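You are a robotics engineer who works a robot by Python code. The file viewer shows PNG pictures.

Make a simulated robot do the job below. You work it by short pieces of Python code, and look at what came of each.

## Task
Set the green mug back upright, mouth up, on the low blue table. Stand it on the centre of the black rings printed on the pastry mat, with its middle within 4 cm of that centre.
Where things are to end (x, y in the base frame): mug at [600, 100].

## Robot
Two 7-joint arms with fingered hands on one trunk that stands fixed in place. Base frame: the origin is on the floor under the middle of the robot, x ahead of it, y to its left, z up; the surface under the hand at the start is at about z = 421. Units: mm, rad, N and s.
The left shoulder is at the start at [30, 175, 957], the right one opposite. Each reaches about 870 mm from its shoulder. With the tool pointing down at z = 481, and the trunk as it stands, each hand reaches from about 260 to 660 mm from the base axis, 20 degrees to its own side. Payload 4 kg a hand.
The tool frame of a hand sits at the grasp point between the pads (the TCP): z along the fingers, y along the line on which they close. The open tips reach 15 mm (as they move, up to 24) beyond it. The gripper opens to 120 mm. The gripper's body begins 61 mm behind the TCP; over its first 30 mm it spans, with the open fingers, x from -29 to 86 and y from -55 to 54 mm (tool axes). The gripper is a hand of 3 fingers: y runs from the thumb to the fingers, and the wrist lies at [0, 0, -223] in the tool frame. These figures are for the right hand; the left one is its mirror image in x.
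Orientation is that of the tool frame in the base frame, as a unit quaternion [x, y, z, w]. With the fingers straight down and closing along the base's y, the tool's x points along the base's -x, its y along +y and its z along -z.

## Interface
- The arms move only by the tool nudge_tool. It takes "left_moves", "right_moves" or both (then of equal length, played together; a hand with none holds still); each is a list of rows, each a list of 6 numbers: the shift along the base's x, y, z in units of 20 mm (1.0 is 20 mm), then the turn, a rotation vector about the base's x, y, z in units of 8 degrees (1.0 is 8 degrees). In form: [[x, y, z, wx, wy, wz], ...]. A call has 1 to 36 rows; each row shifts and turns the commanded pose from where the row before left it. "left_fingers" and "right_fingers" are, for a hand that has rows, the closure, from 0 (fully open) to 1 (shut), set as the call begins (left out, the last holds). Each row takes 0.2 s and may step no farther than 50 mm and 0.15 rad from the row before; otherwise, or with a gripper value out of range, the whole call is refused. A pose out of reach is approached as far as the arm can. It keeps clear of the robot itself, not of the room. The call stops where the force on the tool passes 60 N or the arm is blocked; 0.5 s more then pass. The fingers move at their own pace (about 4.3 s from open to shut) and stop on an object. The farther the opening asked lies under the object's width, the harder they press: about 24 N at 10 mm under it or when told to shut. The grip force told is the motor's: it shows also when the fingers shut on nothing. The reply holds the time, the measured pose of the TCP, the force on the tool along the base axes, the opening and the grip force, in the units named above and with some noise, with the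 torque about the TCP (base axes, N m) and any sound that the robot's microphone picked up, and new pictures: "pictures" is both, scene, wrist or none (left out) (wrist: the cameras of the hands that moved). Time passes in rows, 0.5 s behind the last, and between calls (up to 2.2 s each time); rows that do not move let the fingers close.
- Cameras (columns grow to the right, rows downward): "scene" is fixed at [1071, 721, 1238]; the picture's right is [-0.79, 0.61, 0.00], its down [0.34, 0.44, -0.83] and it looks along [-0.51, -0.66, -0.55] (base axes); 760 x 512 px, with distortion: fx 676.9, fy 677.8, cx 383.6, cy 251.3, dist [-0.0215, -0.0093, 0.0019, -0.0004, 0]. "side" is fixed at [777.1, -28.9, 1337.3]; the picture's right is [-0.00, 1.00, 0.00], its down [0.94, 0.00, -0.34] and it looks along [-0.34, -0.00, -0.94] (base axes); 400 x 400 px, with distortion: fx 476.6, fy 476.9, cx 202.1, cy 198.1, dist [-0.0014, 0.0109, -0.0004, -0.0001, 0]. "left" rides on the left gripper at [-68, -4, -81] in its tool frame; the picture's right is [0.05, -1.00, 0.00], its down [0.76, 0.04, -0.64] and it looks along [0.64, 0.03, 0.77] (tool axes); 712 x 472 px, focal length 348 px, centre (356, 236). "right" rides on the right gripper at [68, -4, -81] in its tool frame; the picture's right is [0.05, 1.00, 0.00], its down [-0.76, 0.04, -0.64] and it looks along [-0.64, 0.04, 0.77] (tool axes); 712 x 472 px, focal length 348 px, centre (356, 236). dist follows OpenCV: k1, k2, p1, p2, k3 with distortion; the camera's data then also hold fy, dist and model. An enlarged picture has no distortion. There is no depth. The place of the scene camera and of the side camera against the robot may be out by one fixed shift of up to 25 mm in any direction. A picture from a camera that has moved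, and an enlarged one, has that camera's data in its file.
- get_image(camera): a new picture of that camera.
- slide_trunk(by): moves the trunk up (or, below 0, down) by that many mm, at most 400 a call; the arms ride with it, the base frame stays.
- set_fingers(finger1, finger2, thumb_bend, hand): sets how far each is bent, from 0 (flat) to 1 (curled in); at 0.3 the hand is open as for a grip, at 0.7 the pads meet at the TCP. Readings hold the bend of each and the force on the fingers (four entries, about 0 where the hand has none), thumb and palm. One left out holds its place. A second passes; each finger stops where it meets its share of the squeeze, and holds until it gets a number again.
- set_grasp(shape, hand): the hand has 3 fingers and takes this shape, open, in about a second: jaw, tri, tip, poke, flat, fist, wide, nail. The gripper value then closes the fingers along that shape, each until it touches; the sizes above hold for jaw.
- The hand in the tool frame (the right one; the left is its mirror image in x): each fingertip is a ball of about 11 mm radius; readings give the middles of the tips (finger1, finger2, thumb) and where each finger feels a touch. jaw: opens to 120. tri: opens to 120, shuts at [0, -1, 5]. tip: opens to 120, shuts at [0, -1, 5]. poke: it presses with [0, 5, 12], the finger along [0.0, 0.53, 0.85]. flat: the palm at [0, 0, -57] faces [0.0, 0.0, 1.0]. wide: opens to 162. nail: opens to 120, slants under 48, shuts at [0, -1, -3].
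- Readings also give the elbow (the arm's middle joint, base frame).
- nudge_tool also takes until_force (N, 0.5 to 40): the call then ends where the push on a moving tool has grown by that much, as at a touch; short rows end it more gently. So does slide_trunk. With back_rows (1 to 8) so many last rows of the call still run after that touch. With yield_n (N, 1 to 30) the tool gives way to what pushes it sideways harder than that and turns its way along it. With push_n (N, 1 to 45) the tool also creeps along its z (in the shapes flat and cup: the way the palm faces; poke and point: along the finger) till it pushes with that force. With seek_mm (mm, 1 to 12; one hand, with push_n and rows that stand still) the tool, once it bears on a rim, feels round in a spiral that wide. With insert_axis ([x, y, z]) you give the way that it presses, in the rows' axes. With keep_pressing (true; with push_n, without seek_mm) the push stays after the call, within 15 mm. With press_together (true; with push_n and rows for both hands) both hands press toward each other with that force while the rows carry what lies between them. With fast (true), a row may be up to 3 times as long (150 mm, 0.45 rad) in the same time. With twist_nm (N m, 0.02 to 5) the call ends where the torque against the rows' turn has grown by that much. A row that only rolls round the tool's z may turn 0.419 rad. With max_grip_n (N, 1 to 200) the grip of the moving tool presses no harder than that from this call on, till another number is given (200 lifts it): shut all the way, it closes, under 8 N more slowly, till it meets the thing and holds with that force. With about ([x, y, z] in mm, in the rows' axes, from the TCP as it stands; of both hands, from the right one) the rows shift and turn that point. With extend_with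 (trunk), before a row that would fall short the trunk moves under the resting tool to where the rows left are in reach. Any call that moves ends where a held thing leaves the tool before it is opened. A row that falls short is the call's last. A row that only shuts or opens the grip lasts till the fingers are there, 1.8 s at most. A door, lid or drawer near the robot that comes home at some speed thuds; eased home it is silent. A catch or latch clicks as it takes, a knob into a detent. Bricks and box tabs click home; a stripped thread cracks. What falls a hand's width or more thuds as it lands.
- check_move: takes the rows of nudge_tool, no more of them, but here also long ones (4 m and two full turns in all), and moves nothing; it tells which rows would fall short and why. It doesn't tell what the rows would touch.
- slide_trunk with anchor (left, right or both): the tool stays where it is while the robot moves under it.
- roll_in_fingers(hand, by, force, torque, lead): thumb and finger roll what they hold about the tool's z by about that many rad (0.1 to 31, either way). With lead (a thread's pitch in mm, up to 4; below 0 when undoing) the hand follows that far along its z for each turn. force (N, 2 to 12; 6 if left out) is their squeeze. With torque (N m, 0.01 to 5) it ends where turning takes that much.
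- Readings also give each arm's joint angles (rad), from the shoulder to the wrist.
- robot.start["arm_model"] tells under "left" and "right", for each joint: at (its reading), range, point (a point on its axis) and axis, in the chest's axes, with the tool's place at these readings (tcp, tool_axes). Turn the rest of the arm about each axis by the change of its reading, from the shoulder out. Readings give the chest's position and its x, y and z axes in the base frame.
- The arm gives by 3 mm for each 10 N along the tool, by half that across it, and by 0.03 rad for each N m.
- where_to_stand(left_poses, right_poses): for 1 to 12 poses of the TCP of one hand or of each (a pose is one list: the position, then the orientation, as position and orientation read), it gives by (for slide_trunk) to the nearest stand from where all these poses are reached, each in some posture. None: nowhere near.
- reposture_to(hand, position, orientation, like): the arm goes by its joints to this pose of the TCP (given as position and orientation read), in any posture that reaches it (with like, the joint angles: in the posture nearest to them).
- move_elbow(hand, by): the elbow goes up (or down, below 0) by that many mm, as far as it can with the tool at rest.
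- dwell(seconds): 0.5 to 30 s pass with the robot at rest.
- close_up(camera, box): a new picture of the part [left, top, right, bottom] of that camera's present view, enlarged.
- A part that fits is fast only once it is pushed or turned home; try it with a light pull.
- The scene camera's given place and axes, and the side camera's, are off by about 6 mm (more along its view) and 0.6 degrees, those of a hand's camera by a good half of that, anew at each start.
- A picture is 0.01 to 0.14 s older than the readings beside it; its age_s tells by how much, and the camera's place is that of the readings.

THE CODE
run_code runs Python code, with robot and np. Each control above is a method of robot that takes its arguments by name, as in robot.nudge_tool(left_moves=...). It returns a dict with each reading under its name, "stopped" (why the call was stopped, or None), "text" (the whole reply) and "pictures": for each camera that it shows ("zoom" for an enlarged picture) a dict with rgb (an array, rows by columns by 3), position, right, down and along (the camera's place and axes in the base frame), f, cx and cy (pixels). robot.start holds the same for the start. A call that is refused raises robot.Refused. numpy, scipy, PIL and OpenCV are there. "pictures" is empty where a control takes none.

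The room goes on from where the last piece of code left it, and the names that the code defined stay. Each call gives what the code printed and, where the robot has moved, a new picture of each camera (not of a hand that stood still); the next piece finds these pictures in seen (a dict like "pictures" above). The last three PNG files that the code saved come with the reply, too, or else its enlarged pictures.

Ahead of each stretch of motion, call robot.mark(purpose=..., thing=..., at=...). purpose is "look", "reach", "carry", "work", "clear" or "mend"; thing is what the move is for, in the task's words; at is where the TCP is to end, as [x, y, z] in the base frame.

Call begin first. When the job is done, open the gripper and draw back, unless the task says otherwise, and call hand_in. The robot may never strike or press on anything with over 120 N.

Request:
begin()

```text
The code runs in /workdir/runs/start0.
t: 0.0
left_position: [409.9, 181.7, 815.3]
left_orientation: [0.0, 1.0, 0.0, 0.001]
left_contact_force: [0.0, -0.4, 0.2]
left_moment: [-0.01, -0.01, 0.01]
left_opening: 119.9
left_finger_force: 0.0
left_shape: jaw
left_bend: [0.3, 0.3, 0.3]
left_finger forces: [0.0, 0.1, 0.1, 0.0, 0.0, 0.0]
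left_fingertips: [[-14.8, 71.4, 5.0], [14.9, 70.5, 5.8], [-0.7, -71.6, 2.4]]
left_joint angles: [-0.653, 0.485, -0.719, 2.075, -0.059, 0.688, 1.611]
left_elbow: [186.8, 185.8, 1251.7]
right_position: [561.1, -195.1, 876.1]
right_orientation: [0.0, 1.0, 0.0, 0.0]
right_contact_force: [0.3, 0.5, -0.5]
right_moment: [0.01, 0.0, 0.03]
right_opening: 119.9
right_finger_force: 0.1
right_shape: jaw
right_bend: [0.3, 0.3, 0.3]
right_finger forces: [0.0, 0.1, 0.0, 0.1, 0.1, 0.0]
right_fingertips: [[15.3, 70.2, 4.7], [-15.0, 69.7, 6.2], [0.6, -72.2, 2.5]]
right_joint angles: [-0.009, 0.679, 0.079, 1.323, -0.429, 1.201, -1.33]
right_elbow: [267.1, -250.3, 1181.5]
trunk travel left (down, up): [-18.0, 522.0]
chest position: [-0.7, 0.7, 955.6]
chest axes: [[1.0, 0.0004, -0.0004], [-0.0004, 1.0, 0.0], [0.0004, 0.0, 1.0]]
at 0 s; pictures: scene, right, left, side
```

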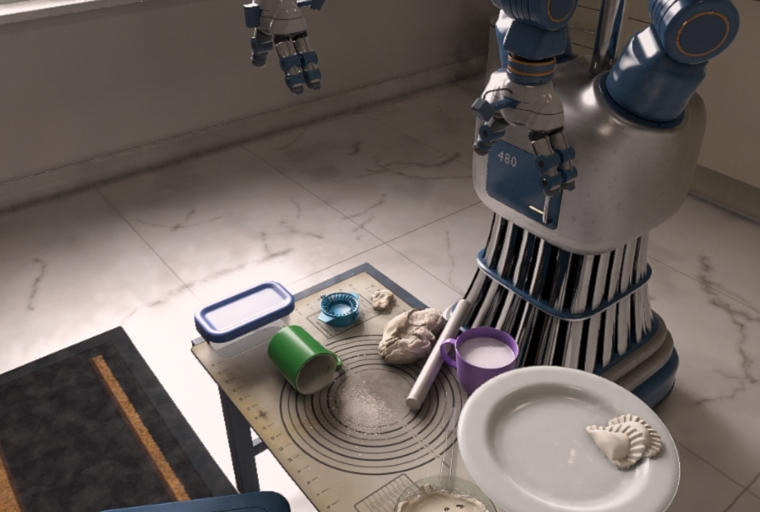

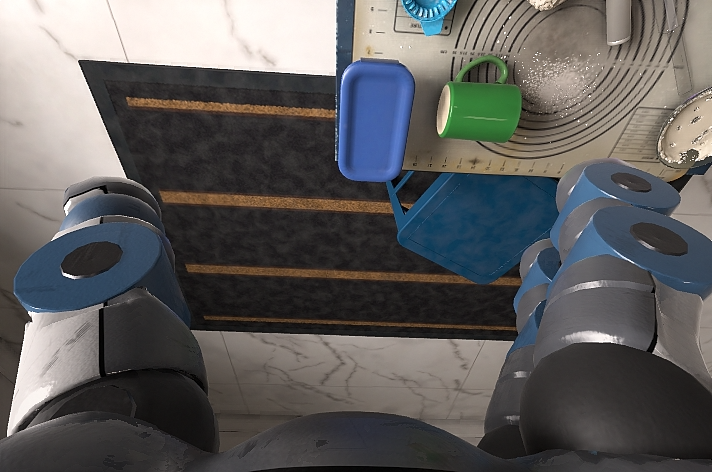

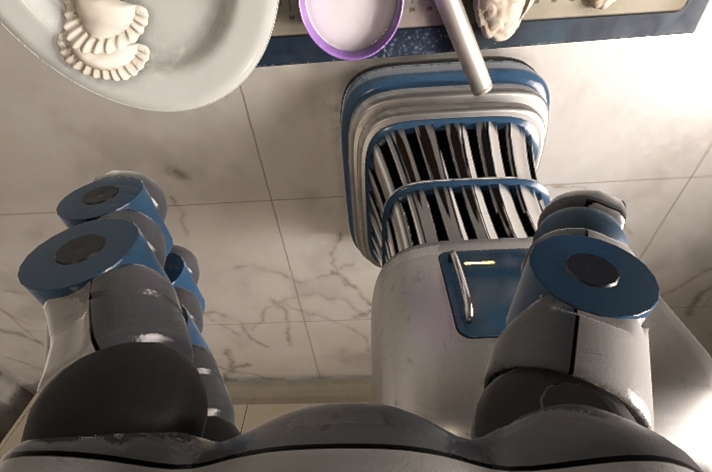

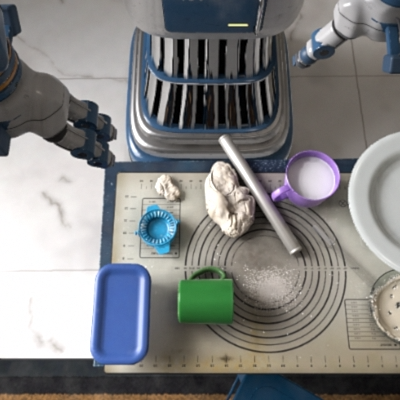

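```python
from PIL import Image
import json
print(robot.start.keys())
for k,v in robot.start['pictures'].items():
    print(k,{a:(b if a!='rgb' else b.shape) for a,b in v.items()})
print(robot.start['arm_model'])
z1=robot.close_up(camera='side',box=[150,220,300,370])
z2=robot.close_up(camera='scene',box=[240,300,390,420])
z3=robot.close_up(camera='right',box=[410,30,560,160])
for i,z in enumerate([z1,z2,z3]):
    p=z['pictures']['zoom']
    print({a:(b if a!='rgb' else b.shape) for a,b in p.items()})
    Image.fromarray(p['rgb']).save(f'z{i}.png')
```

```text
dict_keys(['stopped', 'text', 't', 'left_position', 'left_orientation', 'left_contact_force', 'left_moment', 'left_opening', 'left_finger_force', 'left_shape', 'left_bend', 'left_finger forces', 'left_fingertips', 'left_joint angles', 'left_elbow', 'right_position', 'right_orientation', 'right_contact_force', 'right_moment', 'right_opening', 'right_finger_force', 'right_shape', 'right_bend', 'right_finger forces', 'right_fingertips', 'right_joint angles', 'right_elbow', 'trunk travel left (down, up)', 'chest position', 'chest axes', 'pictures', 'arm_model'])
scene {'position': array([1071.,  721., 1238.]), 'right': array([-0.791 ,  0.6119,  0.    ]), 'down': array([ 0.3387,  0.4379, -0.8328]), 'along': array([-0.5095, -0.6587, -0.5536]), 'f': 676.9, 'cx': 383.6, 'cy': 251.3, 'fy': 677.8, 'dist': array([-0.0215, -0.0093,  0.0019, -0.0004,  0.    ]), 'model': 'radial', 'age_s': 0.05, 'rgb': (512, 760, 3)}
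right {'position': array([ 492.1, -198.6,  957.1]), 'right': array([-5.560e-02,  9.985e-01,  3.000e-04]), 'down': array([0.7641, 0.0424, 0.6436]), 'along': array([ 0.6427,  0.0359, -0.7652]), 'f': 347.9, 'cx': 356.0, 'cy': 236.0, 'age_s': 0.046, 'rgb': (472, 712, 3)}
left {'position': array([478.1, 176.6, 894.9]), 'right': array([-5.270e-02, -9.986e-01,  7.000e-04]), 'down': array([-0.7641,  0.0408,  0.6438]), 'along': array([-0.6429,  0.0334, -0.7652]), 'f': 347.9, 'cx': 356.0, 'cy': 236.0, 'age_s': 0.052, 'rgb': (472, 712, 3)}
side {'position': array([ 777.1,  -28.9, 1337.3]), 'right': array([-0.0016,  1.    ,  0.    ]), 'down': array([ 0.9407,  0.0015, -0.3393]), 'along': array([-3.393e-01, -5.000e-04, -9.407e-01]), 'f': 476.6, 'cx': 202.1, 'cy': 198.1, 'fy': 476.9, 'dist': array([-0.0014,  0.0109, -0.0004, -0.0001,  0.    ]), 'model': 'radial', 'age_s': 0.025, 'rgb': (400, 400, 3)}
{'left': {'at': [-0.65293, 0.48503, -0.7196, 2.07589, -0.05952, 0.68679, 1.61094], 'range': [[-2.25147, 2.25147], [-1.46608, 2.05949], [-2.56563, 2.56563], [0.03491, 2.56563], [-2.86234, 2.86234], [-2.00713, 2.00713], [-3.00197, 3.00197]], 'point': [[29.7, 120.1, -150.1], [29.6, 175.0, 0.2], [66.6, 178.7, 92.9], [186.2, 187.1, 295.8], [276.3, 185.7, 242.6], [408.8, 180.4, 81.2], [408.8, 180.4, 11.2]], 'axis': [[-0.0004, 0.3429, 0.9394], [0.6076, 0.7462, -0.2721], [-0.37, -0.0373, -0.9283], [-0.0063, 0.9993, -0.0377], [-0.634, 0.0251, 0.773], [0.0397, 0.9992, 0.0], [-0.0005, 0.0, 1.0]], 'slides': [False, False, False, False, False, False, False], 'tcp': [408.9, 180.4, -141.4], 'tool_axes': [[-1.0, -0.0004, -0.0005], [-0.0004, 1.0, 0.0], [0.0005, 0.0, -1.0]]}, 'right': {'at': [-0.00942, 0.67963, 0.07889, 1.32226, -0.42935, 1.20061, -1.33029], 'range': [[-2.25147, 2.25147], [-1.46608, 2.05949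], [-2.56563, 2.56563], [0.03491, 2.56563], [-2.86234, 2.86234], [-2.00713, 2.00713], [-3.00197, 3.00197]], 'point': [[29.7, -120.1, -150.1], [29.6, -175.0, 0.2], [92.3, -201.1, 73.4], [266.6, -251.3, 224.0], [370.7, -241.1, 219.0], [559.8, -194.6, 143.5], [559.8, -194.6, 73.5]], 'axis': [[0.0004, 0.3429, -0.9394], [-0.0096, 0.9393, 0.3429], [0.6283, -0.2611, 0.7329], [-0.0709, 0.9189, 0.3882], [0.9055, 0.2225, -0.3614], [-0.2387, 0.9711, 0.0], [0.0004, 0.0001, -1.0]], 'slides': [False, False, False, False, False, False, False], 'tcp': [559.9, -194.6, -79.1], 'tool_axes': [[-1.0, -0.0004, -0.0004], [-0.0004, 1.0, 0.0001], [0.0004, 0.0001, -1.0]]}}
{'position': array([ 777.1,  -28.9, 1337.3]), 'right': array([-0.0016,  1.    ,  0.    ]), 'down': array([ 0.9407,  0.0015, -0.3393]), 'along': array([-3.393e-01, -5.000e-04, -9.407e-01]), 'f': 1270.8, 'cx': 138.9, 'cy': -58.4, 'age_s': 0.025, 'rgb': (400, 400, 3)}
{'position': array([1071.,  721., 1238.]), 'right': array([-0.791 ,  0.6119,  0.    ]), 'down': array([ 0.3387,  0.4379, -0.8328]), 'along': array([-0.5095, -0.6587, -0.5536]), 'f': 2883.4, 'cx': 672.4, 'cy': -207.1, 'age_s': 0.05, 'rgb': (511, 760, 3)}
{'position': array([ 492.1, -198.6,  957.1]), 'right': array([-5.560e-02,  9.985e-01,  3.000e-04]), 'down': array([0.7641, 0.0424, 0.6436]), 'along': array([ 0.6427,  0.0359, -0.7652]), 'f': 1263.2, 'cx': -112.4, 'cy': 747.9, 'age_s': 0.046, 'rgb': (472, 712, 3)}
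at 0 s; pictures: z0.png, z1.png, z2.png
```

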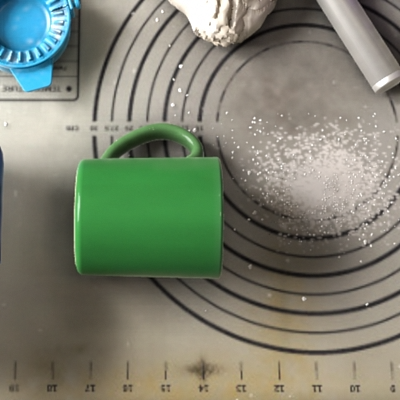

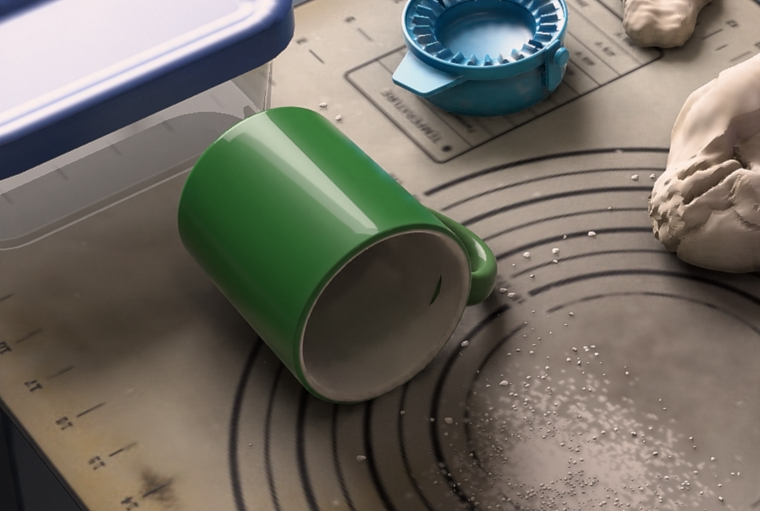

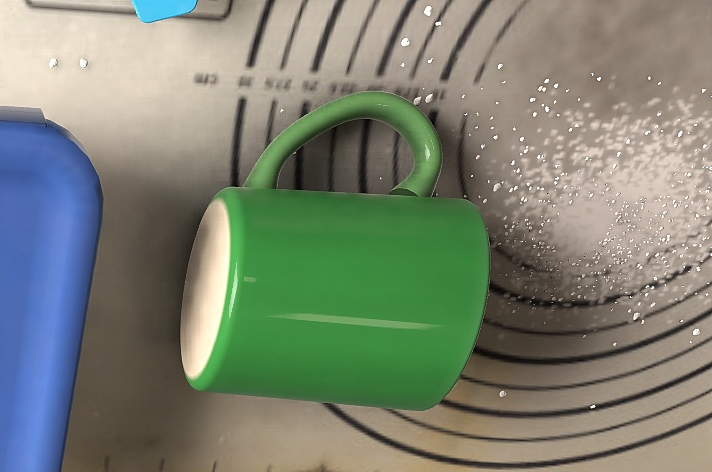

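```python
import cv2
P=dict(robot.start['pictures'])
Z=[z['pictures']['zoom'] for z in (z1,z2,z3)]
def ray(c,u,v):
    fx=c['f'];fy=c.get('fy',fx)
    if 'dist' in c:
        K=np.array([[fx,0,c['cx']],[0,fy,c['cy']],[0,0,1]])
        x,y=cv2.undistortPoints(np.array([[[u,v]]],float),K,np.array(c['dist'],float))[0,0]
    else:
        x=(u-c['cx'])/fx;y=(v-c['cy'])/fy
    d=np.array(c['along'])+x*np.array(c['right'])+y*np.array(c['down'])
    return np.array(c['position'],float),d/np.linalg.norm(d)
def onz(c,u,v,z):
    o,d=ray(c,u,v);return o+d*(z-o[2])/d[2]
def proj(c,p):
    p=np.atleast_2d(p)-np.array(c['position'])
    x=p@np.array(c['right']);y=p@np.array(c['down']);z=p@np.array(c['along'])
    x=x/z;y=y/z
    if 'dist' in c:
        k1,k2,p1,p2,k3=c['dist'];r2=x*x+y*y
        s=1+k1*r2+k2*r2*r2
        x,y=x*s+2*p1*x*y+p2*(r2+2*x*x),y*s+p1*(r2+2*y*y)+2*p2*x*y
    return np.stack([c['f']*x+c['cx'],c.get('fy',c['f'])*y+c['cy']],1)
def tri(obs):
    A=np.zeros((3,3));b=np.zeros(3)
    rs=[ray(*o) for o in obs]
    for o,d in rs:
        M=np.eye(3)-np.outer(d,d);A+=M;b+=M@o
    p=np.linalg.solve(A,b)
    return p,[round(float(np.linalg.norm(np.cross(p-o,d))),1) for o,d in rs]
np.set_printoptions(precision=1,suppress=True)
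print('ring centre side',onz(P['side'],266,268,421))
print('ring centre scene',onz(P['scene'],372,397,421))
print('crumbs', tri([(Z[1],323,105),(Z[2],54,62)]),tri([(Z[1],338,117),(Z[2],84,62),(Z[0],6,124)]))
print(tri([(Z[1],592,234),(Z[0],183,38)]))
print('crumb', tri([(Z[1],362,458),(Z[2],503,394),(Z[0],304,298)]))
for uv in [(76,160),(76,273),(221,158),(221,276)]:
    print(onz(Z[0],*uv,463))
for uv in [(222,187),(200,392),(478,198),(425,410)]:
    print(onz(Z[2],*uv,463))
for n in ['scene','side','right']:
    im=Image.fromarray(P[n]['rgb']);im.resize((im.width*2,im.height*2),Image.LANCZOS).save(n+'2.png')
```

```text
ring centre side [590.6  94.9 421. ]
ring centre scene [599.1  79.7 421. ]
crumbs (array([ 598.1, -132.5,  434.5]), [3.1, 3.1]) (array([ 595.1, -122.8,  435.5]), [4.7, 2.9, 4.3])
(array([538.2,  -1.5, 428. ]), [13.7, 13.7])
crumb (array([709.5,  75. , 458.4]), [4.6, 5.9, 7.1])
[621.7 -72.4 463. ]
[697.3 -71.  463. ]
[620.2  27.5 463. ]
[699.1  25.9 463. ]
[627.8 -66.3 463. ]
[708.1 -57.2 463. ]
[626.4  30.3 463. ]
[710.7  38.3 463. ]
at 0 s; pictures: scene2.png, side2.png, right2.png
```

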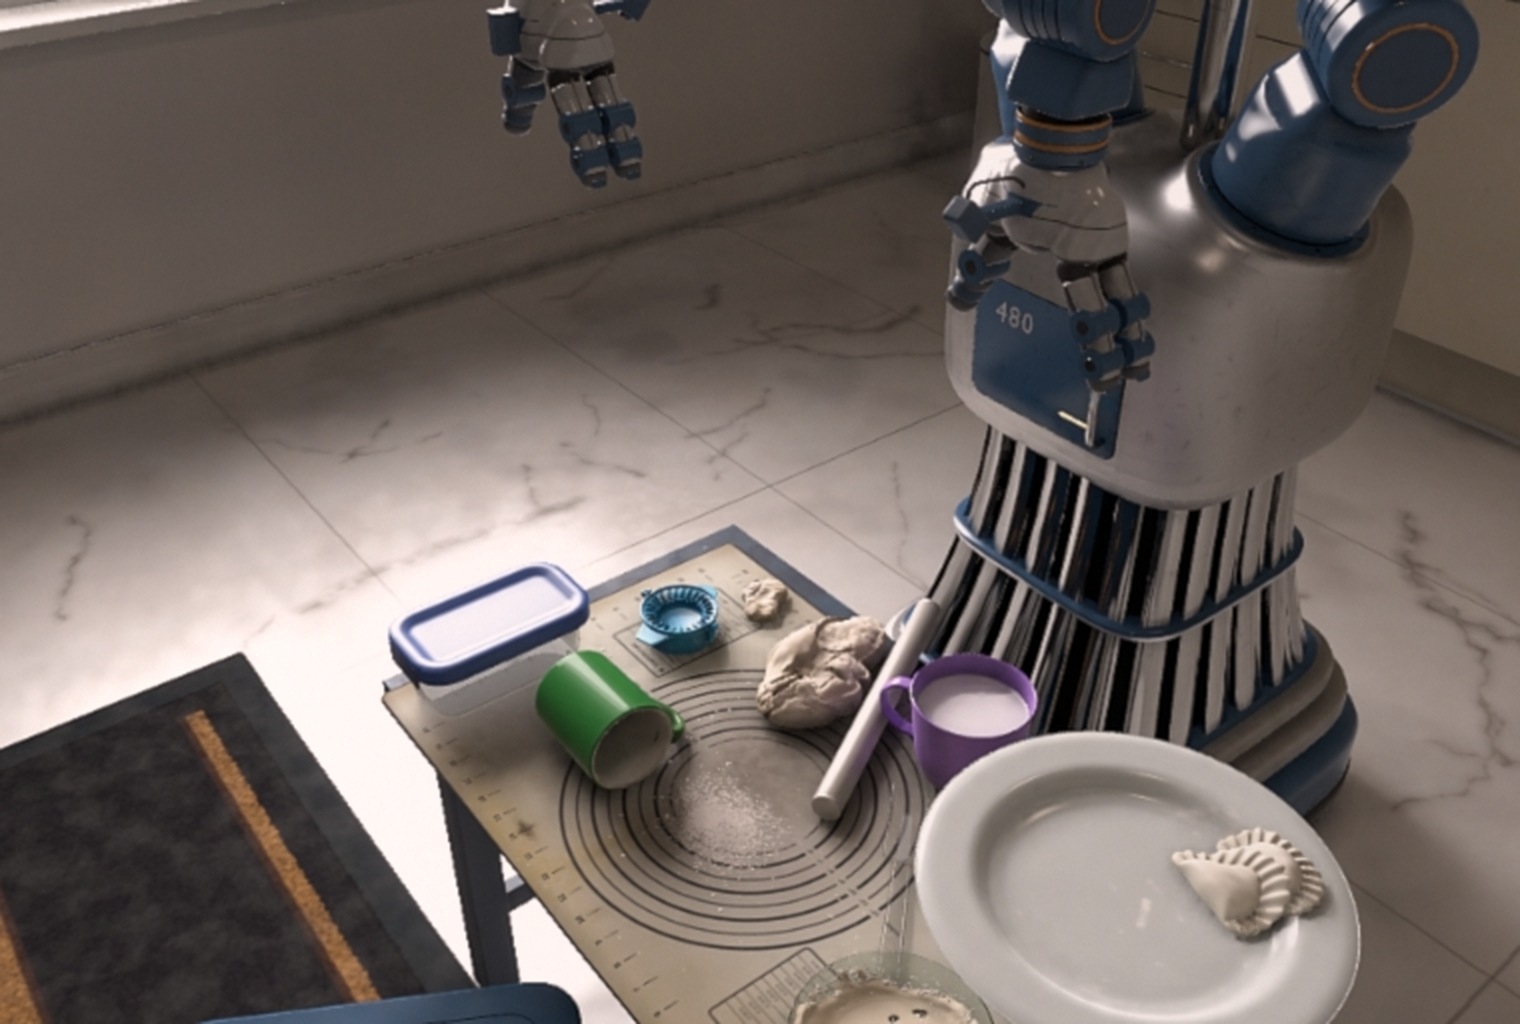

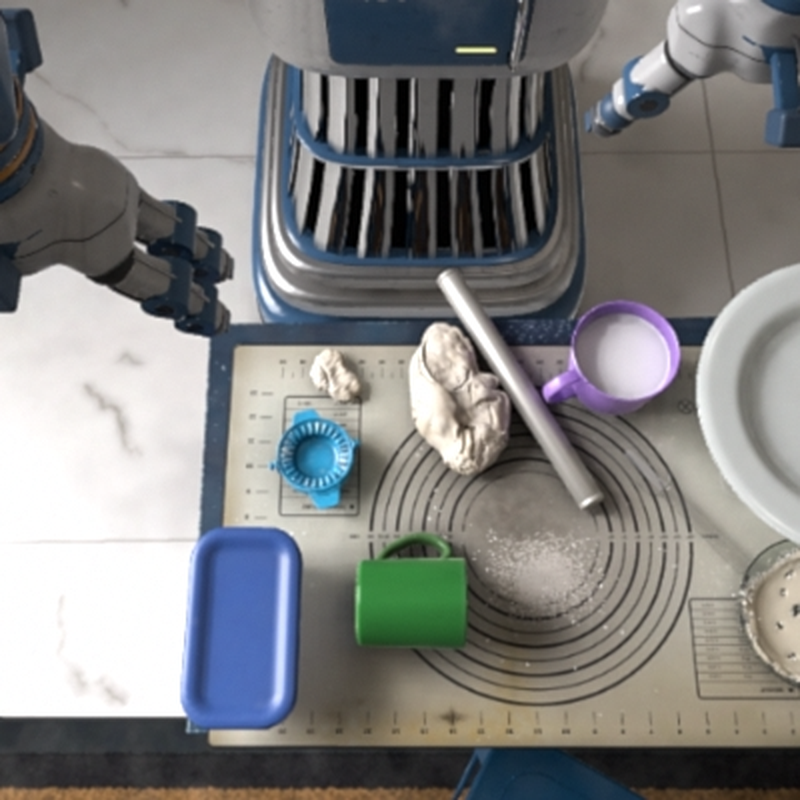

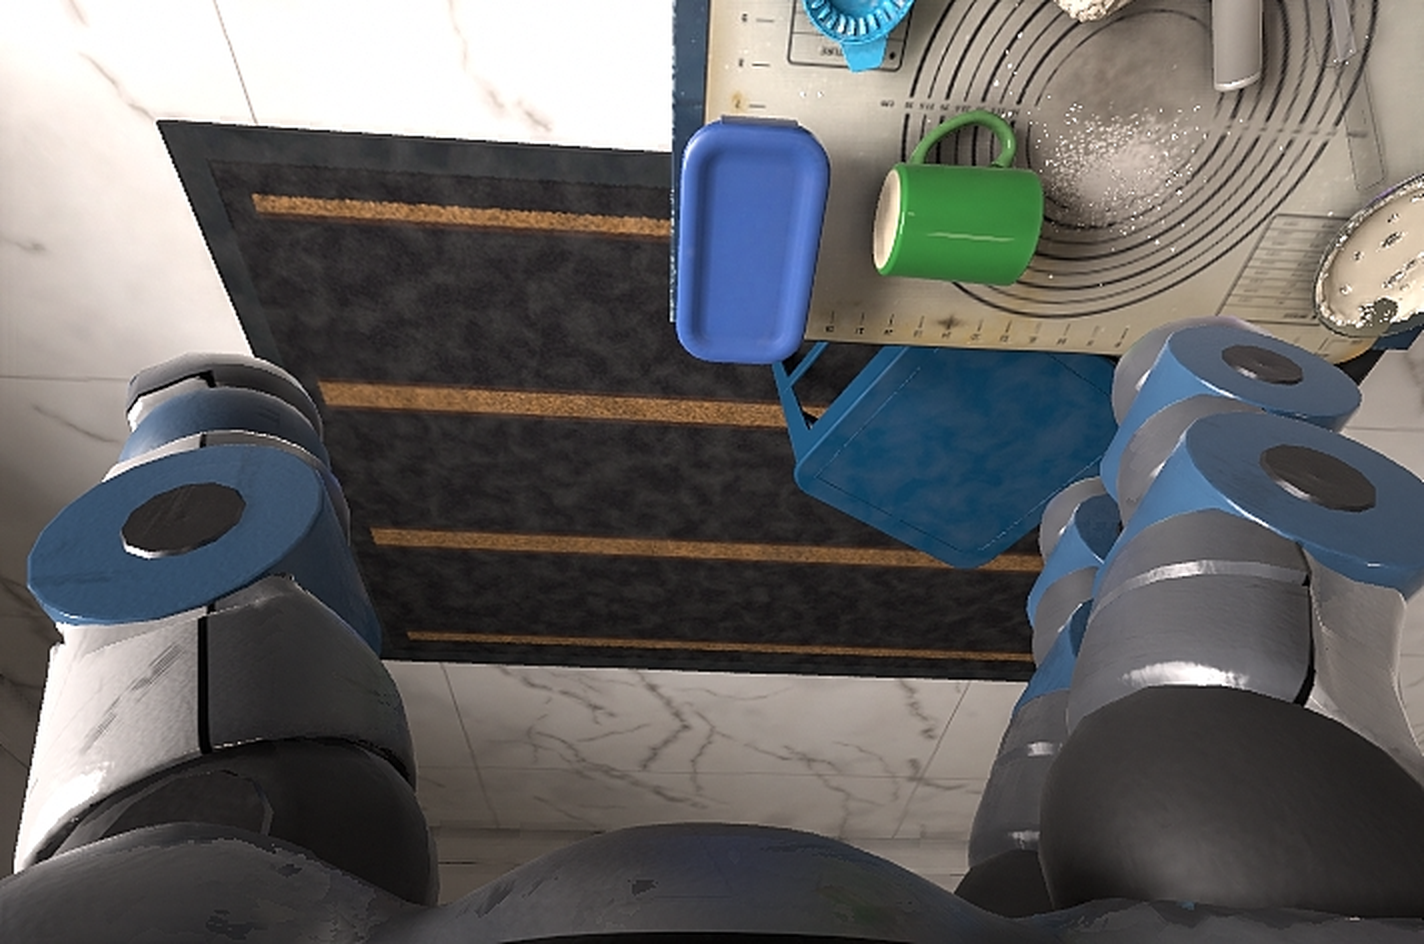

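```python
def zoom(cam,box,name):
    p=robot.close_up(camera=cam,box=box)['pictures']['zoom']
    Image.fromarray(p['rgb']).save(name+'.png');return p
Zh=zoom('scene',[400,0,660,200],'zh')
Zd=zoom('scene',[350,285,540,420],'zd')
Zr=zoom('right',[490,0,712,150],'zr')
```

```text
at 0 s; pictures: zh.png, zd.png, zr.png
```

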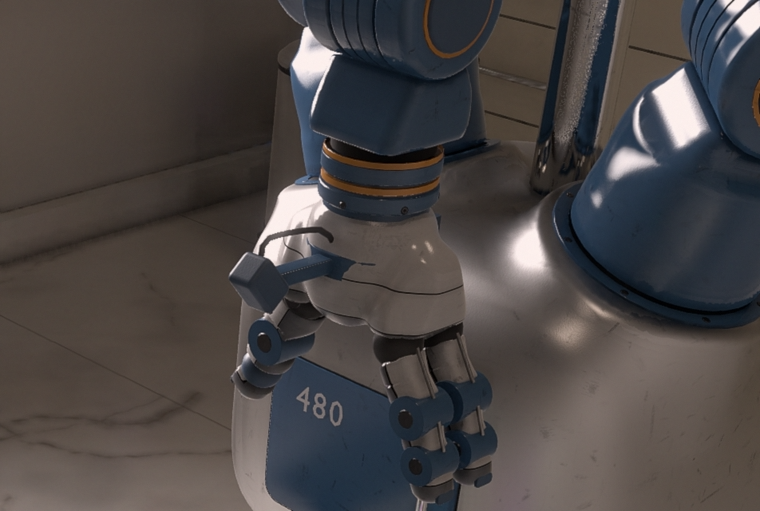

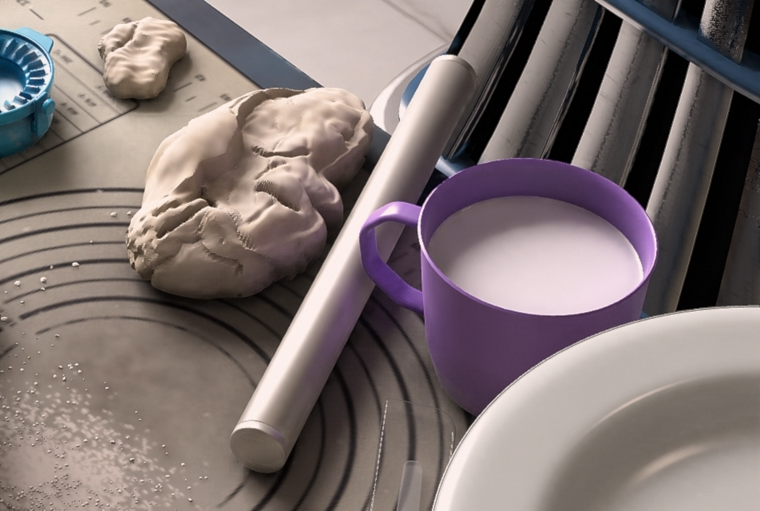

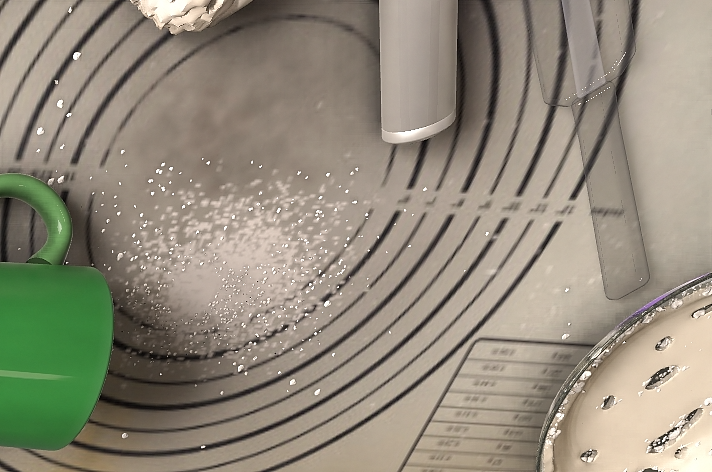

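```python
Zs=zoom('side',[175,125,400,360],'zs')
Zh2=zoom('scene',[210,0,360,105],'zh2')
Zl=zoom('left',[280,0,640,130],'zl')
```

```text
at 0 s; pictures: zs.png, zh2.png, zl.png
```

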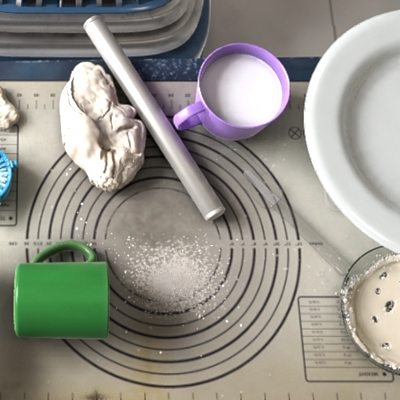

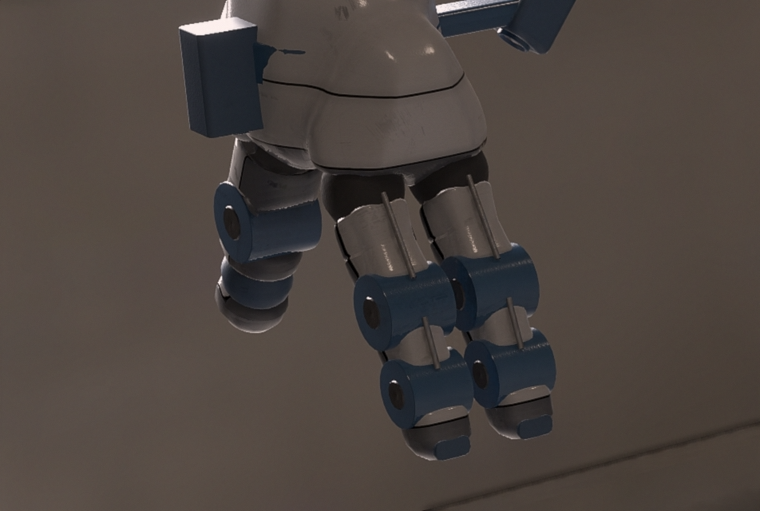

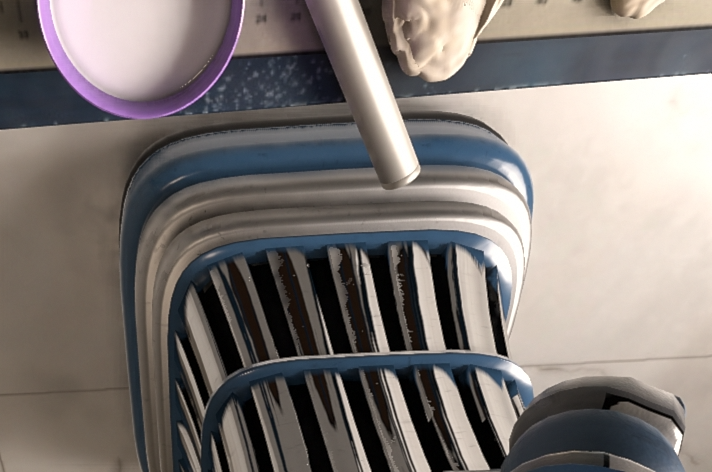

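```python
def rect(c,z=422,x0=340,x1=800,y0=-260,y1=400,s=2):
    xs=np.arange(x0,x1,1/s);ys=np.arange(y0,y1,1/s)
    X,Y=np.meshgrid(xs,ys,indexing='ij')
    uv=proj(c,np.stack([X.ravel(),Y.ravel(),np.full(X.size,z)],1)).reshape(*X.shape,2).astype(np.float32)
    im=cv2.remap(c['rgb'],uv[...,0],uv[...,1],cv2.INTER_CUBIC)
    for x in range(350,x1,50):
        for y in range(-250,y1,50):
            cv2.drawMarker(im,(int((y-y0)*s),int((x-x0)*s)),(255,0,0),cv2.MARKER_CROSS,7,1)
        cv2.putText(im,str(x),(0,int((x-x0)*s)),0,0.45,(255,0,0),1)
    for y in range(-250,y1,50): cv2.putText(im,str(y),(int((y-y0)*s),12),0,0.45,(255,0,0),1)
    return im
Wr=robot.close_up(camera='right',box=[330,0,712,200])['pictures']['zoom']
Wc=robot.close_up(camera='scene',box=[180,255,560,512])['pictures']['zoom']
Ws=robot.close_up(camera='side',box=[85,120,365,400])['pictures']['zoom']
for n,c in [('r',Wr),('c',Wc),('s',Ws)]:
    Image.fromarray(rect(c)).save(f'rect_{n}.png')
```

```text
at 0 s; pictures: rect_r.png, rect_c.png, rect_s.png
```

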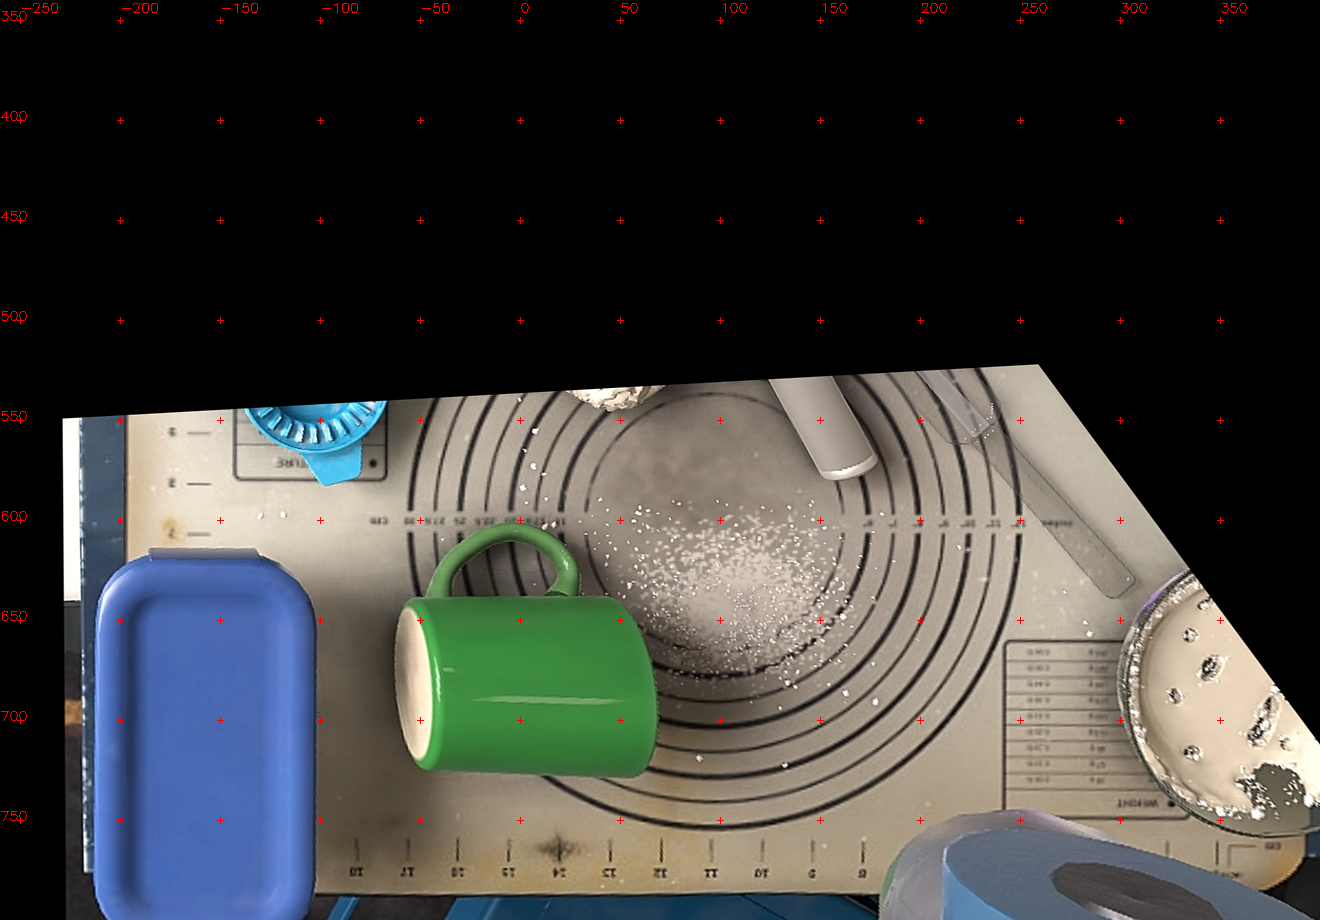

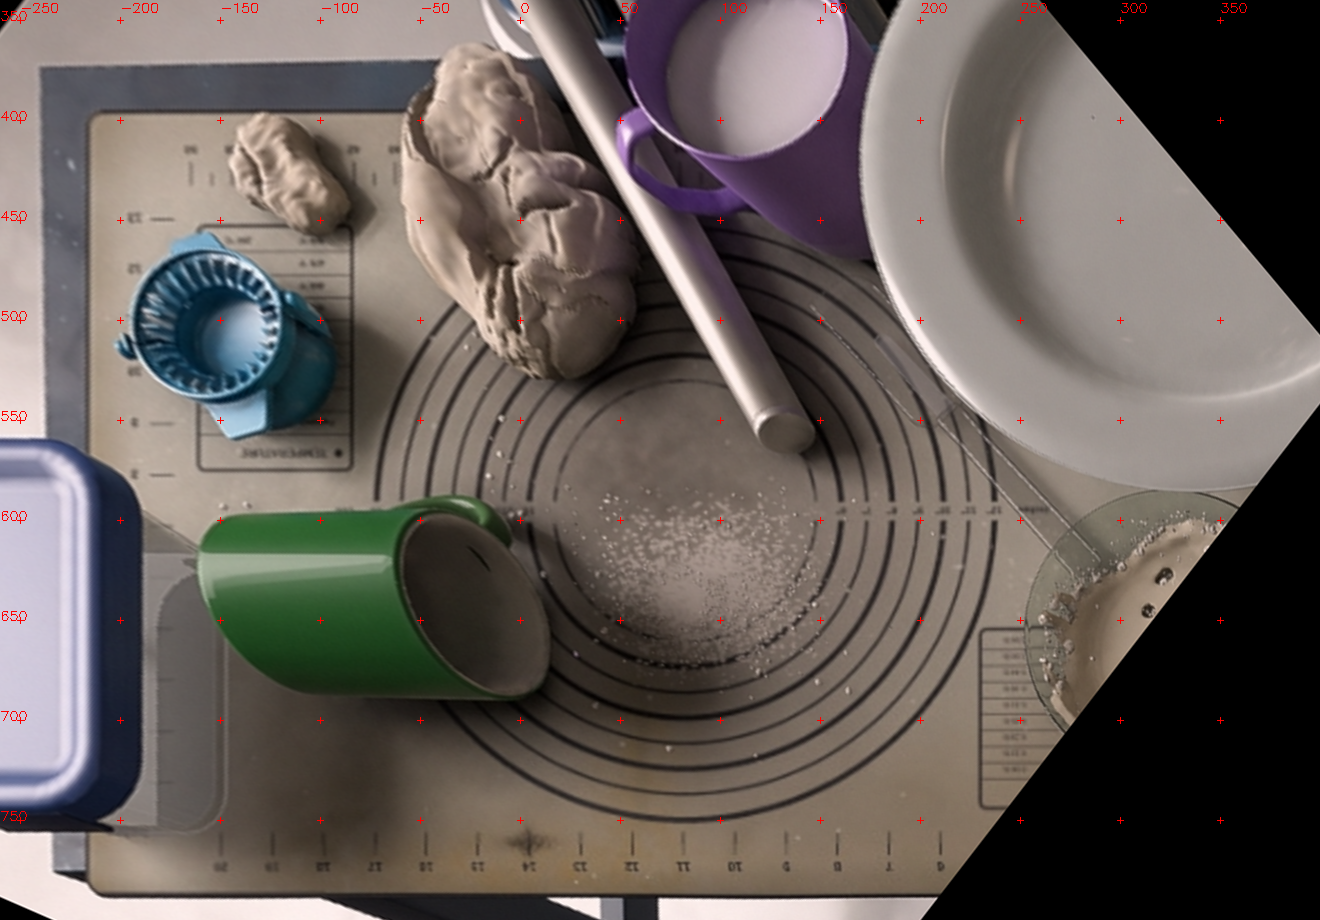

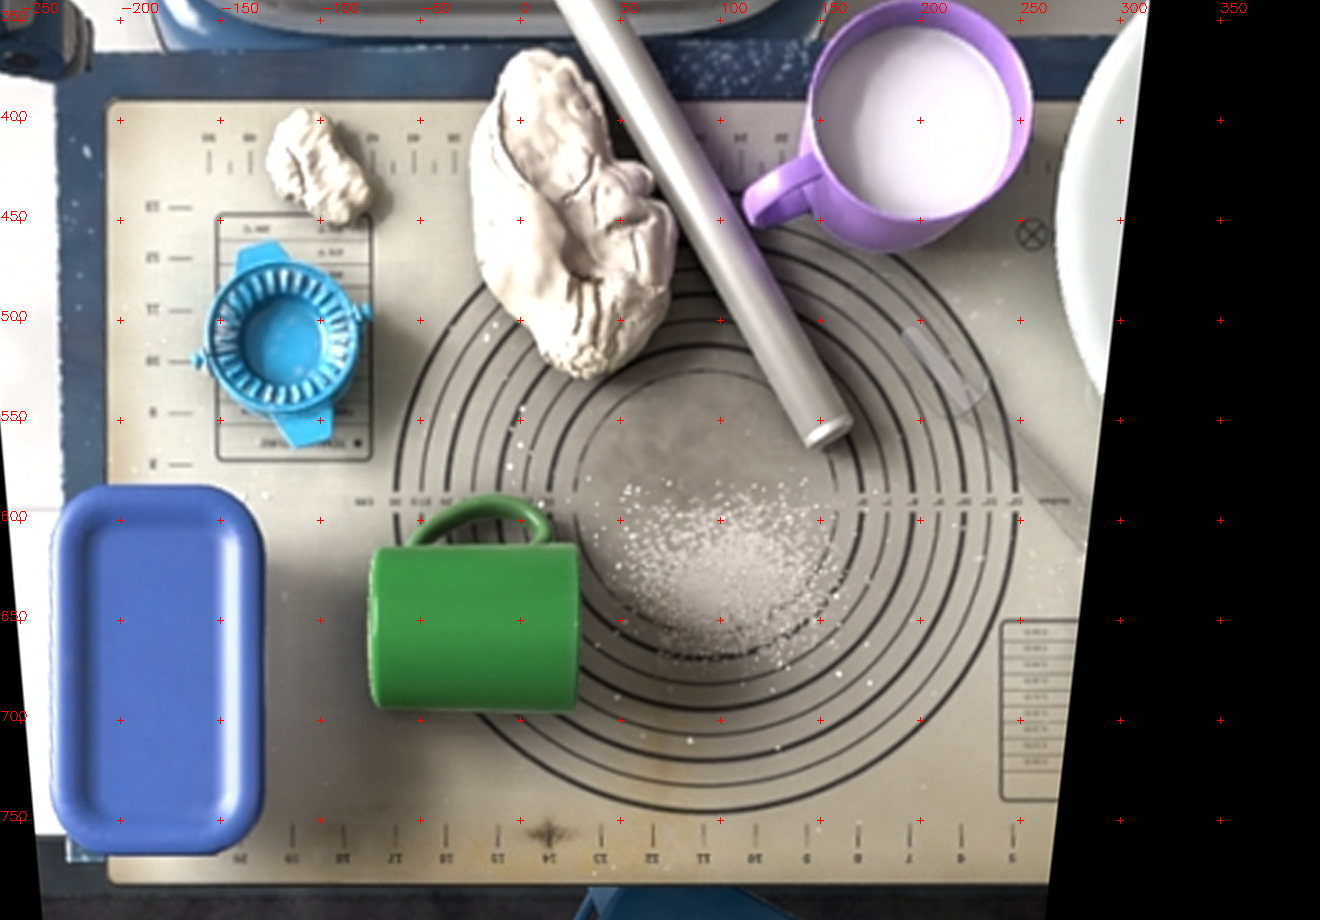

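```python
from scipy.optimize import least_squares
from scipy.spatial.transform import Rotation as Rot
F=[((373,463),(338,453),(357,443)),((559,848),(528,843),(549,833)),((699,758),(668,748),(690,740)),((785,765),(755,755),(778,747)),
((876,702),(848,690),(870,682)),((846,693),(817,681),(839,673)),((1005,641),(981,629),(1002,621)),((235,479),(198,470),(217,460)),((534,431),(501,418),(523,409)),(None,(88,111),(106,99)),(None,(198,226),(217,213)),
((410,521),(377,509),(396,502)),((1020,524),(995,510),(1016,502)),((863,851),(837,843),(858,835))]
W=[Wr,Wc,Ws]
def r2w(p): return np.array([340+p[1]/2,-260+p[0]/2,422.])
obs=[(i,j,proj(W[j],r2w(p))[0]) for i,f in enumerate(F) for j,p in enumerate(f) if p is not None]
def adj(c,d):
    c=dict(c);R=Rot.from_rotvec(d[3:6]).as_matrix()
    c['position']=np.array(c['position'])+d[:3]
    for k in('right','down','along'):c[k]=R@np.array(c[k])
    return c
crumb=[2,3,4,5,8]
def res(x):
    D=x[:18].reshape(3,6);pts=x[18:].reshape(-1,2)
    C=[adj(W[j],D[j]) for j in range(3)]
    r=[]
    for i,j,uv in obs: r+=list((proj(C[j],[*pts[i],422+(1.5 if i in crumb else 0)])[0]-uv)/0.8)
    r+=list(D[0,:3]/2.5)+list(D[0,3:]/0.004)
    for j in(1,2): r+=list(D[j,:3]/13)+list(D[j,3:]/0.008)
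    r+=list(((pts[11]+pts[12])/2-[600,100])/3)
    return np.array(r)
x0=np.r_[np.zeros(18),np.array([r2w(f[2])[:2] for f in F]).ravel()]
s=least_squares(res,x0,x_scale='jac');D=s.x[:18].reshape(3,6)
print(s.cost,D[:,:3],np.degrees(D[:,3:]));pts=s.x[18:].reshape(-1,2);print((pts[11]+pts[12])/2,pts[12]-pts[11])
Cs,Cc,Cr=adj(Z[0],D[2]),adj(Z[1],D[1]),adj(Z[2],D[0])
def cyl(p,n=90):
    cx,cy,yaw,r,h,cz=p
    a=np.array([-np.sin(yaw),np.cos(yaw),0]);u=np.array([np.cos(yaw),np.sin(yaw),0]);w=np.array([0,0,1.])
    t=np.linspace(0,2*np.pi,n,endpoint=False)
    ring=r*(np.outer(np.cos(t),u)+np.outer(np.sin(t),w))+[cx,cy,cz]
    return ring-a*h/2,ring+a*h/2
sil={0:[(100,158.5),(150,158),(210,157.5),(100,275),(150,276),(210,277),(222.5,200),(222.5,240),(74,215)],
 1:[(340,131),(380,167),(420,203),(215,285),(250,331),(280,370),(345,403),(400,386),(440,351),(466,306)],
 2:[(290,191),(350,193),(450,198),(250,394),(320,401),(400,409),(490,260),(484,310),(468,362),(180,330)]}
rim=[(300,355),(310,305),(345,262),(385,235),(430,225),(465,250),(310,392)]
CC=[Cs,Cc,Cr]
def res2(p):
    b,m=cyl(p,360);r=[]
    for j,c in enumerate(CC):
        hull=cv2.convexHull(proj(c,np.r_[b,m]).astype(np.float32))
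        sc=np.linalg.norm(c['position']-[660,0,460])/c['f']
        r+=[cv2.pointPolygonTest(hull,(float(u),float(v)),True)*sc for u,v in sil[j]]
    hull=cv2.convexHull(proj(Cc,m).astype(np.float32))
    r+=[cv2.pointPolygonTest(hull,(float(u),float(v)),True)*0.4 for u,v in rim]
    return np.array(r)
s2=least_squares(res2,[668,-15,0.01,41,96,463],diff_step=[1e-4,1e-2,1e-1,1e-3,1e-3,1e-4]);print(s2.x,np.degrees(s2.x[2]),s2.fun)
mp=s2.x
for j,c in enumerate(CC):
    im=c['rgb'].copy()
    for ring in cyl(mp):
        cv2.polylines(im,[proj(c,ring).round().astype(np.int32)],True,(255,0,0),1)
    Image.fromarray(im).save(f'fit{j}.png')
print('handle outer',tri([(Cs,160,131),(Cr,372,105)]))
print('handle top',tri([(Cs,195,148),(Cr,428,160),(Cc,483,275)]))
```

```text
5.687217124812326 [[ -0.4   0.4   1.3]
 [  2.5   5.8 -11.5]
 [  4.3   5.3 -12.9]] [[ 0.   0.   0.1]
 [-0.   0.1 -0.2]
 [ 0.1 -0.1 -0.2]]
[600.2  98.8] [  1.1 305.4]
[667.8 -15.3  -0.   39.   94.4 460.6] -0.14474584756533493 [ 0.9  0.5  0.1  1.   0.3 -0.3  0.1  0.3 -1.1  0.8  0.1 -0.5  1.  -1.2
 -2.9  0.3 -0.2 -0.3 -0.3  0.8  0.  -0.6  1.9  0.5 -1.  -0.3 -0.1 -0.5
  1.1  1.5 -0.4 -0.3 -0.6 -1.3 -0.2 -0.1]
handle outer (array([603.9,  -6.4, 430.5]), [0.5, 0.5])
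handle top (array([617.5,  17.9, 442. ]), [1.1, 1.6, 2.7])
at 0 s; pictures: fit0.png, fit1.png, fit2.png
```

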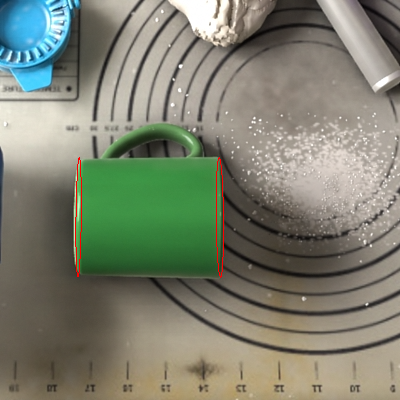

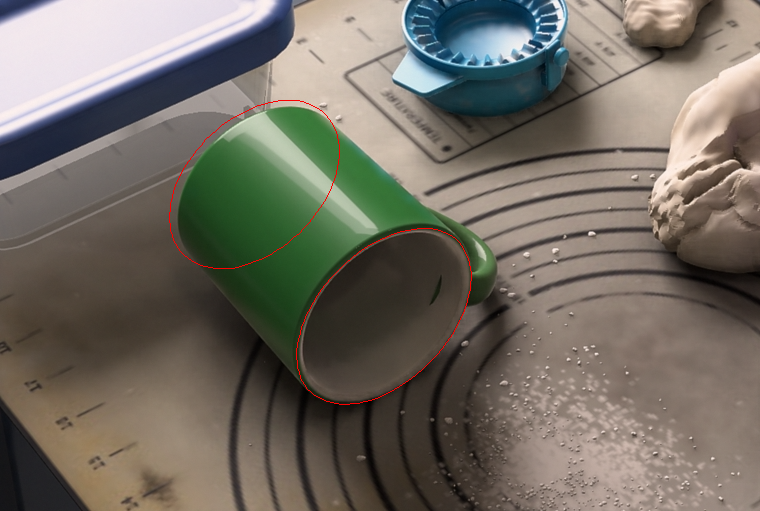

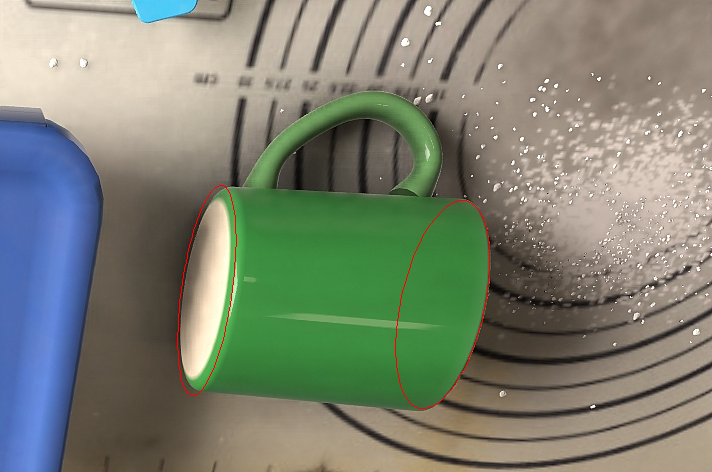

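```python
aZd,aZs,aZr=adj(Zd,D[1]),adj(Zs,D[2]),adj(Zr,D[0])
aSc,aSi,aRi=adj(P['scene'],D[1]),adj(P['side'],D[2]),adj(P['right'],D[0])
print('pin far end',tri([(aZd,259,449),(aZs,215,215)]))
print('pin near end',tri([(aZd,455,75),(aZs,93,23),(Zl,401,176)]))
print('cup rim centre',tri([(aZd,537,235),(aZs,244,85)]), 'rim edge',onz(aZs,290,85,510),onz(aZs,198,85,510))
print('cup handle',tri([(aZd,378,215),(aZs,180,117)]))
print('dough crease',tri([(aZd,205,197),(aZs,100,148)]),tri([(aZd,262,187),(aZs,113,127)]),tri([(aZd,275,158),(aZs,105,112)]),tri([(aZd,140,250),(aZs,108,185),(aZr,180,15)]))
print('press centre',tri([(Cc,485,18),(aSi,157.5,227)]),tri([(Cc,397,77),(aSi,161,253),(Cr,141,22)]))
print('box lid centre',tri([(aSc,245,306),(aSi,121,313),(aRi,375,121)]))
for uv in [(150,264),(147,363),(91,363)]:print(onz(aSi,*uv,490))
# plate rim : fit circle
def fitcirc(obs,p0):
    def r(p):
        o=[]
        for c,u,v in obs:
            q=onz(c,u,v,p[2]);o.append(np.hypot(*(q[:2]-p[:2]))-p[3])
        return o
    s=least_squares(r,p0);return s.x,s.fun
print('plate',fitcirc([(aSc,458,430),(aSc,540,366),(aSc,680,465),(aSc,480,385),(aSc,480,490),(aSc,630,393),(aSi,348,195),(aSi,399,132),(aSi,399,272),(aSi,360,158),(P['left'],170,112),(P['left'],278,10),(P['left'],20,42)],[450,380,500,130]))
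print('bowl',fitcirc([(aSc,442,476),(aSc,396,505),(aSc,495,508),(aSi,370,305),(aSi,390,272),(aSi,399,343),(aRi,657,145),(aRi,680,168),(aRi,700,92)],[680,350,480,60]))
print('cup',fitcirc([(aZd,418,230),(aZd,530,158),(aZd,658,245),(aZd,550,315),(aZs,290,85),(aZs,198,85),(aZs,244,43),(aZs,244,127)],[430,190,500,45]))
# hand points in tool frame
def tool(r,h):
    return np.array(r[h+'_position']),Rot.from_quat(r[h+'_orientation']).as_matrix()
aZh=adj(Zh,D[1]);aZh2=adj(Zh2,D[1])
for c,h,n in[(aZh,'left','h1'),(aZh2,'right','h2')]:
    p,R=tool(robot.start,h);im=c['rgb'].copy();m=-1 if h=='left' else 1
    for q in robot.start[h+'_fingertips']+[[m*68,-4,-81],[0,0,-57],[0,0,-223],[0,0,-153],[0,0,-109],[15,36,-67],[-15,36,-67],[0,-42,-71]]:
        w=p+R@np.array(q);uv=proj(c,w)[0];rad=11*c['f']/((w-c['position'])@c['along'])
        cv2.circle(im,tuple(uv.round().astype(int).tolist()),int(rad),(255,0,0),1)
    Image.fromarray(im).save(n+'.png')
```

```text
pin far end (array([570.1, 157.5, 434.5]), [0.8, 0.8])
pin near end (array([329.4,  23.7, 434.3]), [0.4, 2.3, 2.2])
cup rim centre (array([441.5, 185. , 502.3]), [0.1, 0.1]) rim edge [444.8 232.9 510. ] [444.8 133.1 510. ]
cup handle (array([470. , 116.9, 481.1]), [1.2, 1.2])
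dough crease (array([495.2,  29.4, 445.6]), [0.5, 0.5]) (array([472.2,  44.1, 450. ]), [0.4, 0.4]) (array([455.8,  34.9, 453.3]), [1.1, 1.1]) (array([537.7,  37.2, 442.1]), [0.9, 0.6, 1.1])
press centre (array([ 526.6, -106.7,  449.7]), [0.3, 0.3]) (array([ 577.1, -100.5,  445.8]), [0.7, 1.6, 2.1])
box lid centre (array([ 686. , -162.6,  483.9]), [4.0, 4.9, 6.5])
[ 606.7 -114.2  490. ]
[ 772.4 -113.2  490. ]
[ 772.3 -205.8  490. ]
plate (array([495.7, 389.2, 506.1, 147. ]), array([-1. ,  0.4,  0.5,  1.9,  0.9, -1. , -2.2, -1.6, -0.1, -3.7,  4.5,
        3.2, -1.7]))
bowl (array([675.3, 350.1, 446.9,  68.6]), array([ 0.8,  0.2,  0.4, -0.8, -2. , -0.3, -0.1,  0.3,  1.5]))
cup (array([441. , 184.8, 502.8,  50. ]), array([ 0.3, -0.6,  0.2, -0.5,  0.4,  0.4, -0. , -0.2]))
at 0 s; pictures: h1.png, h2.png
```

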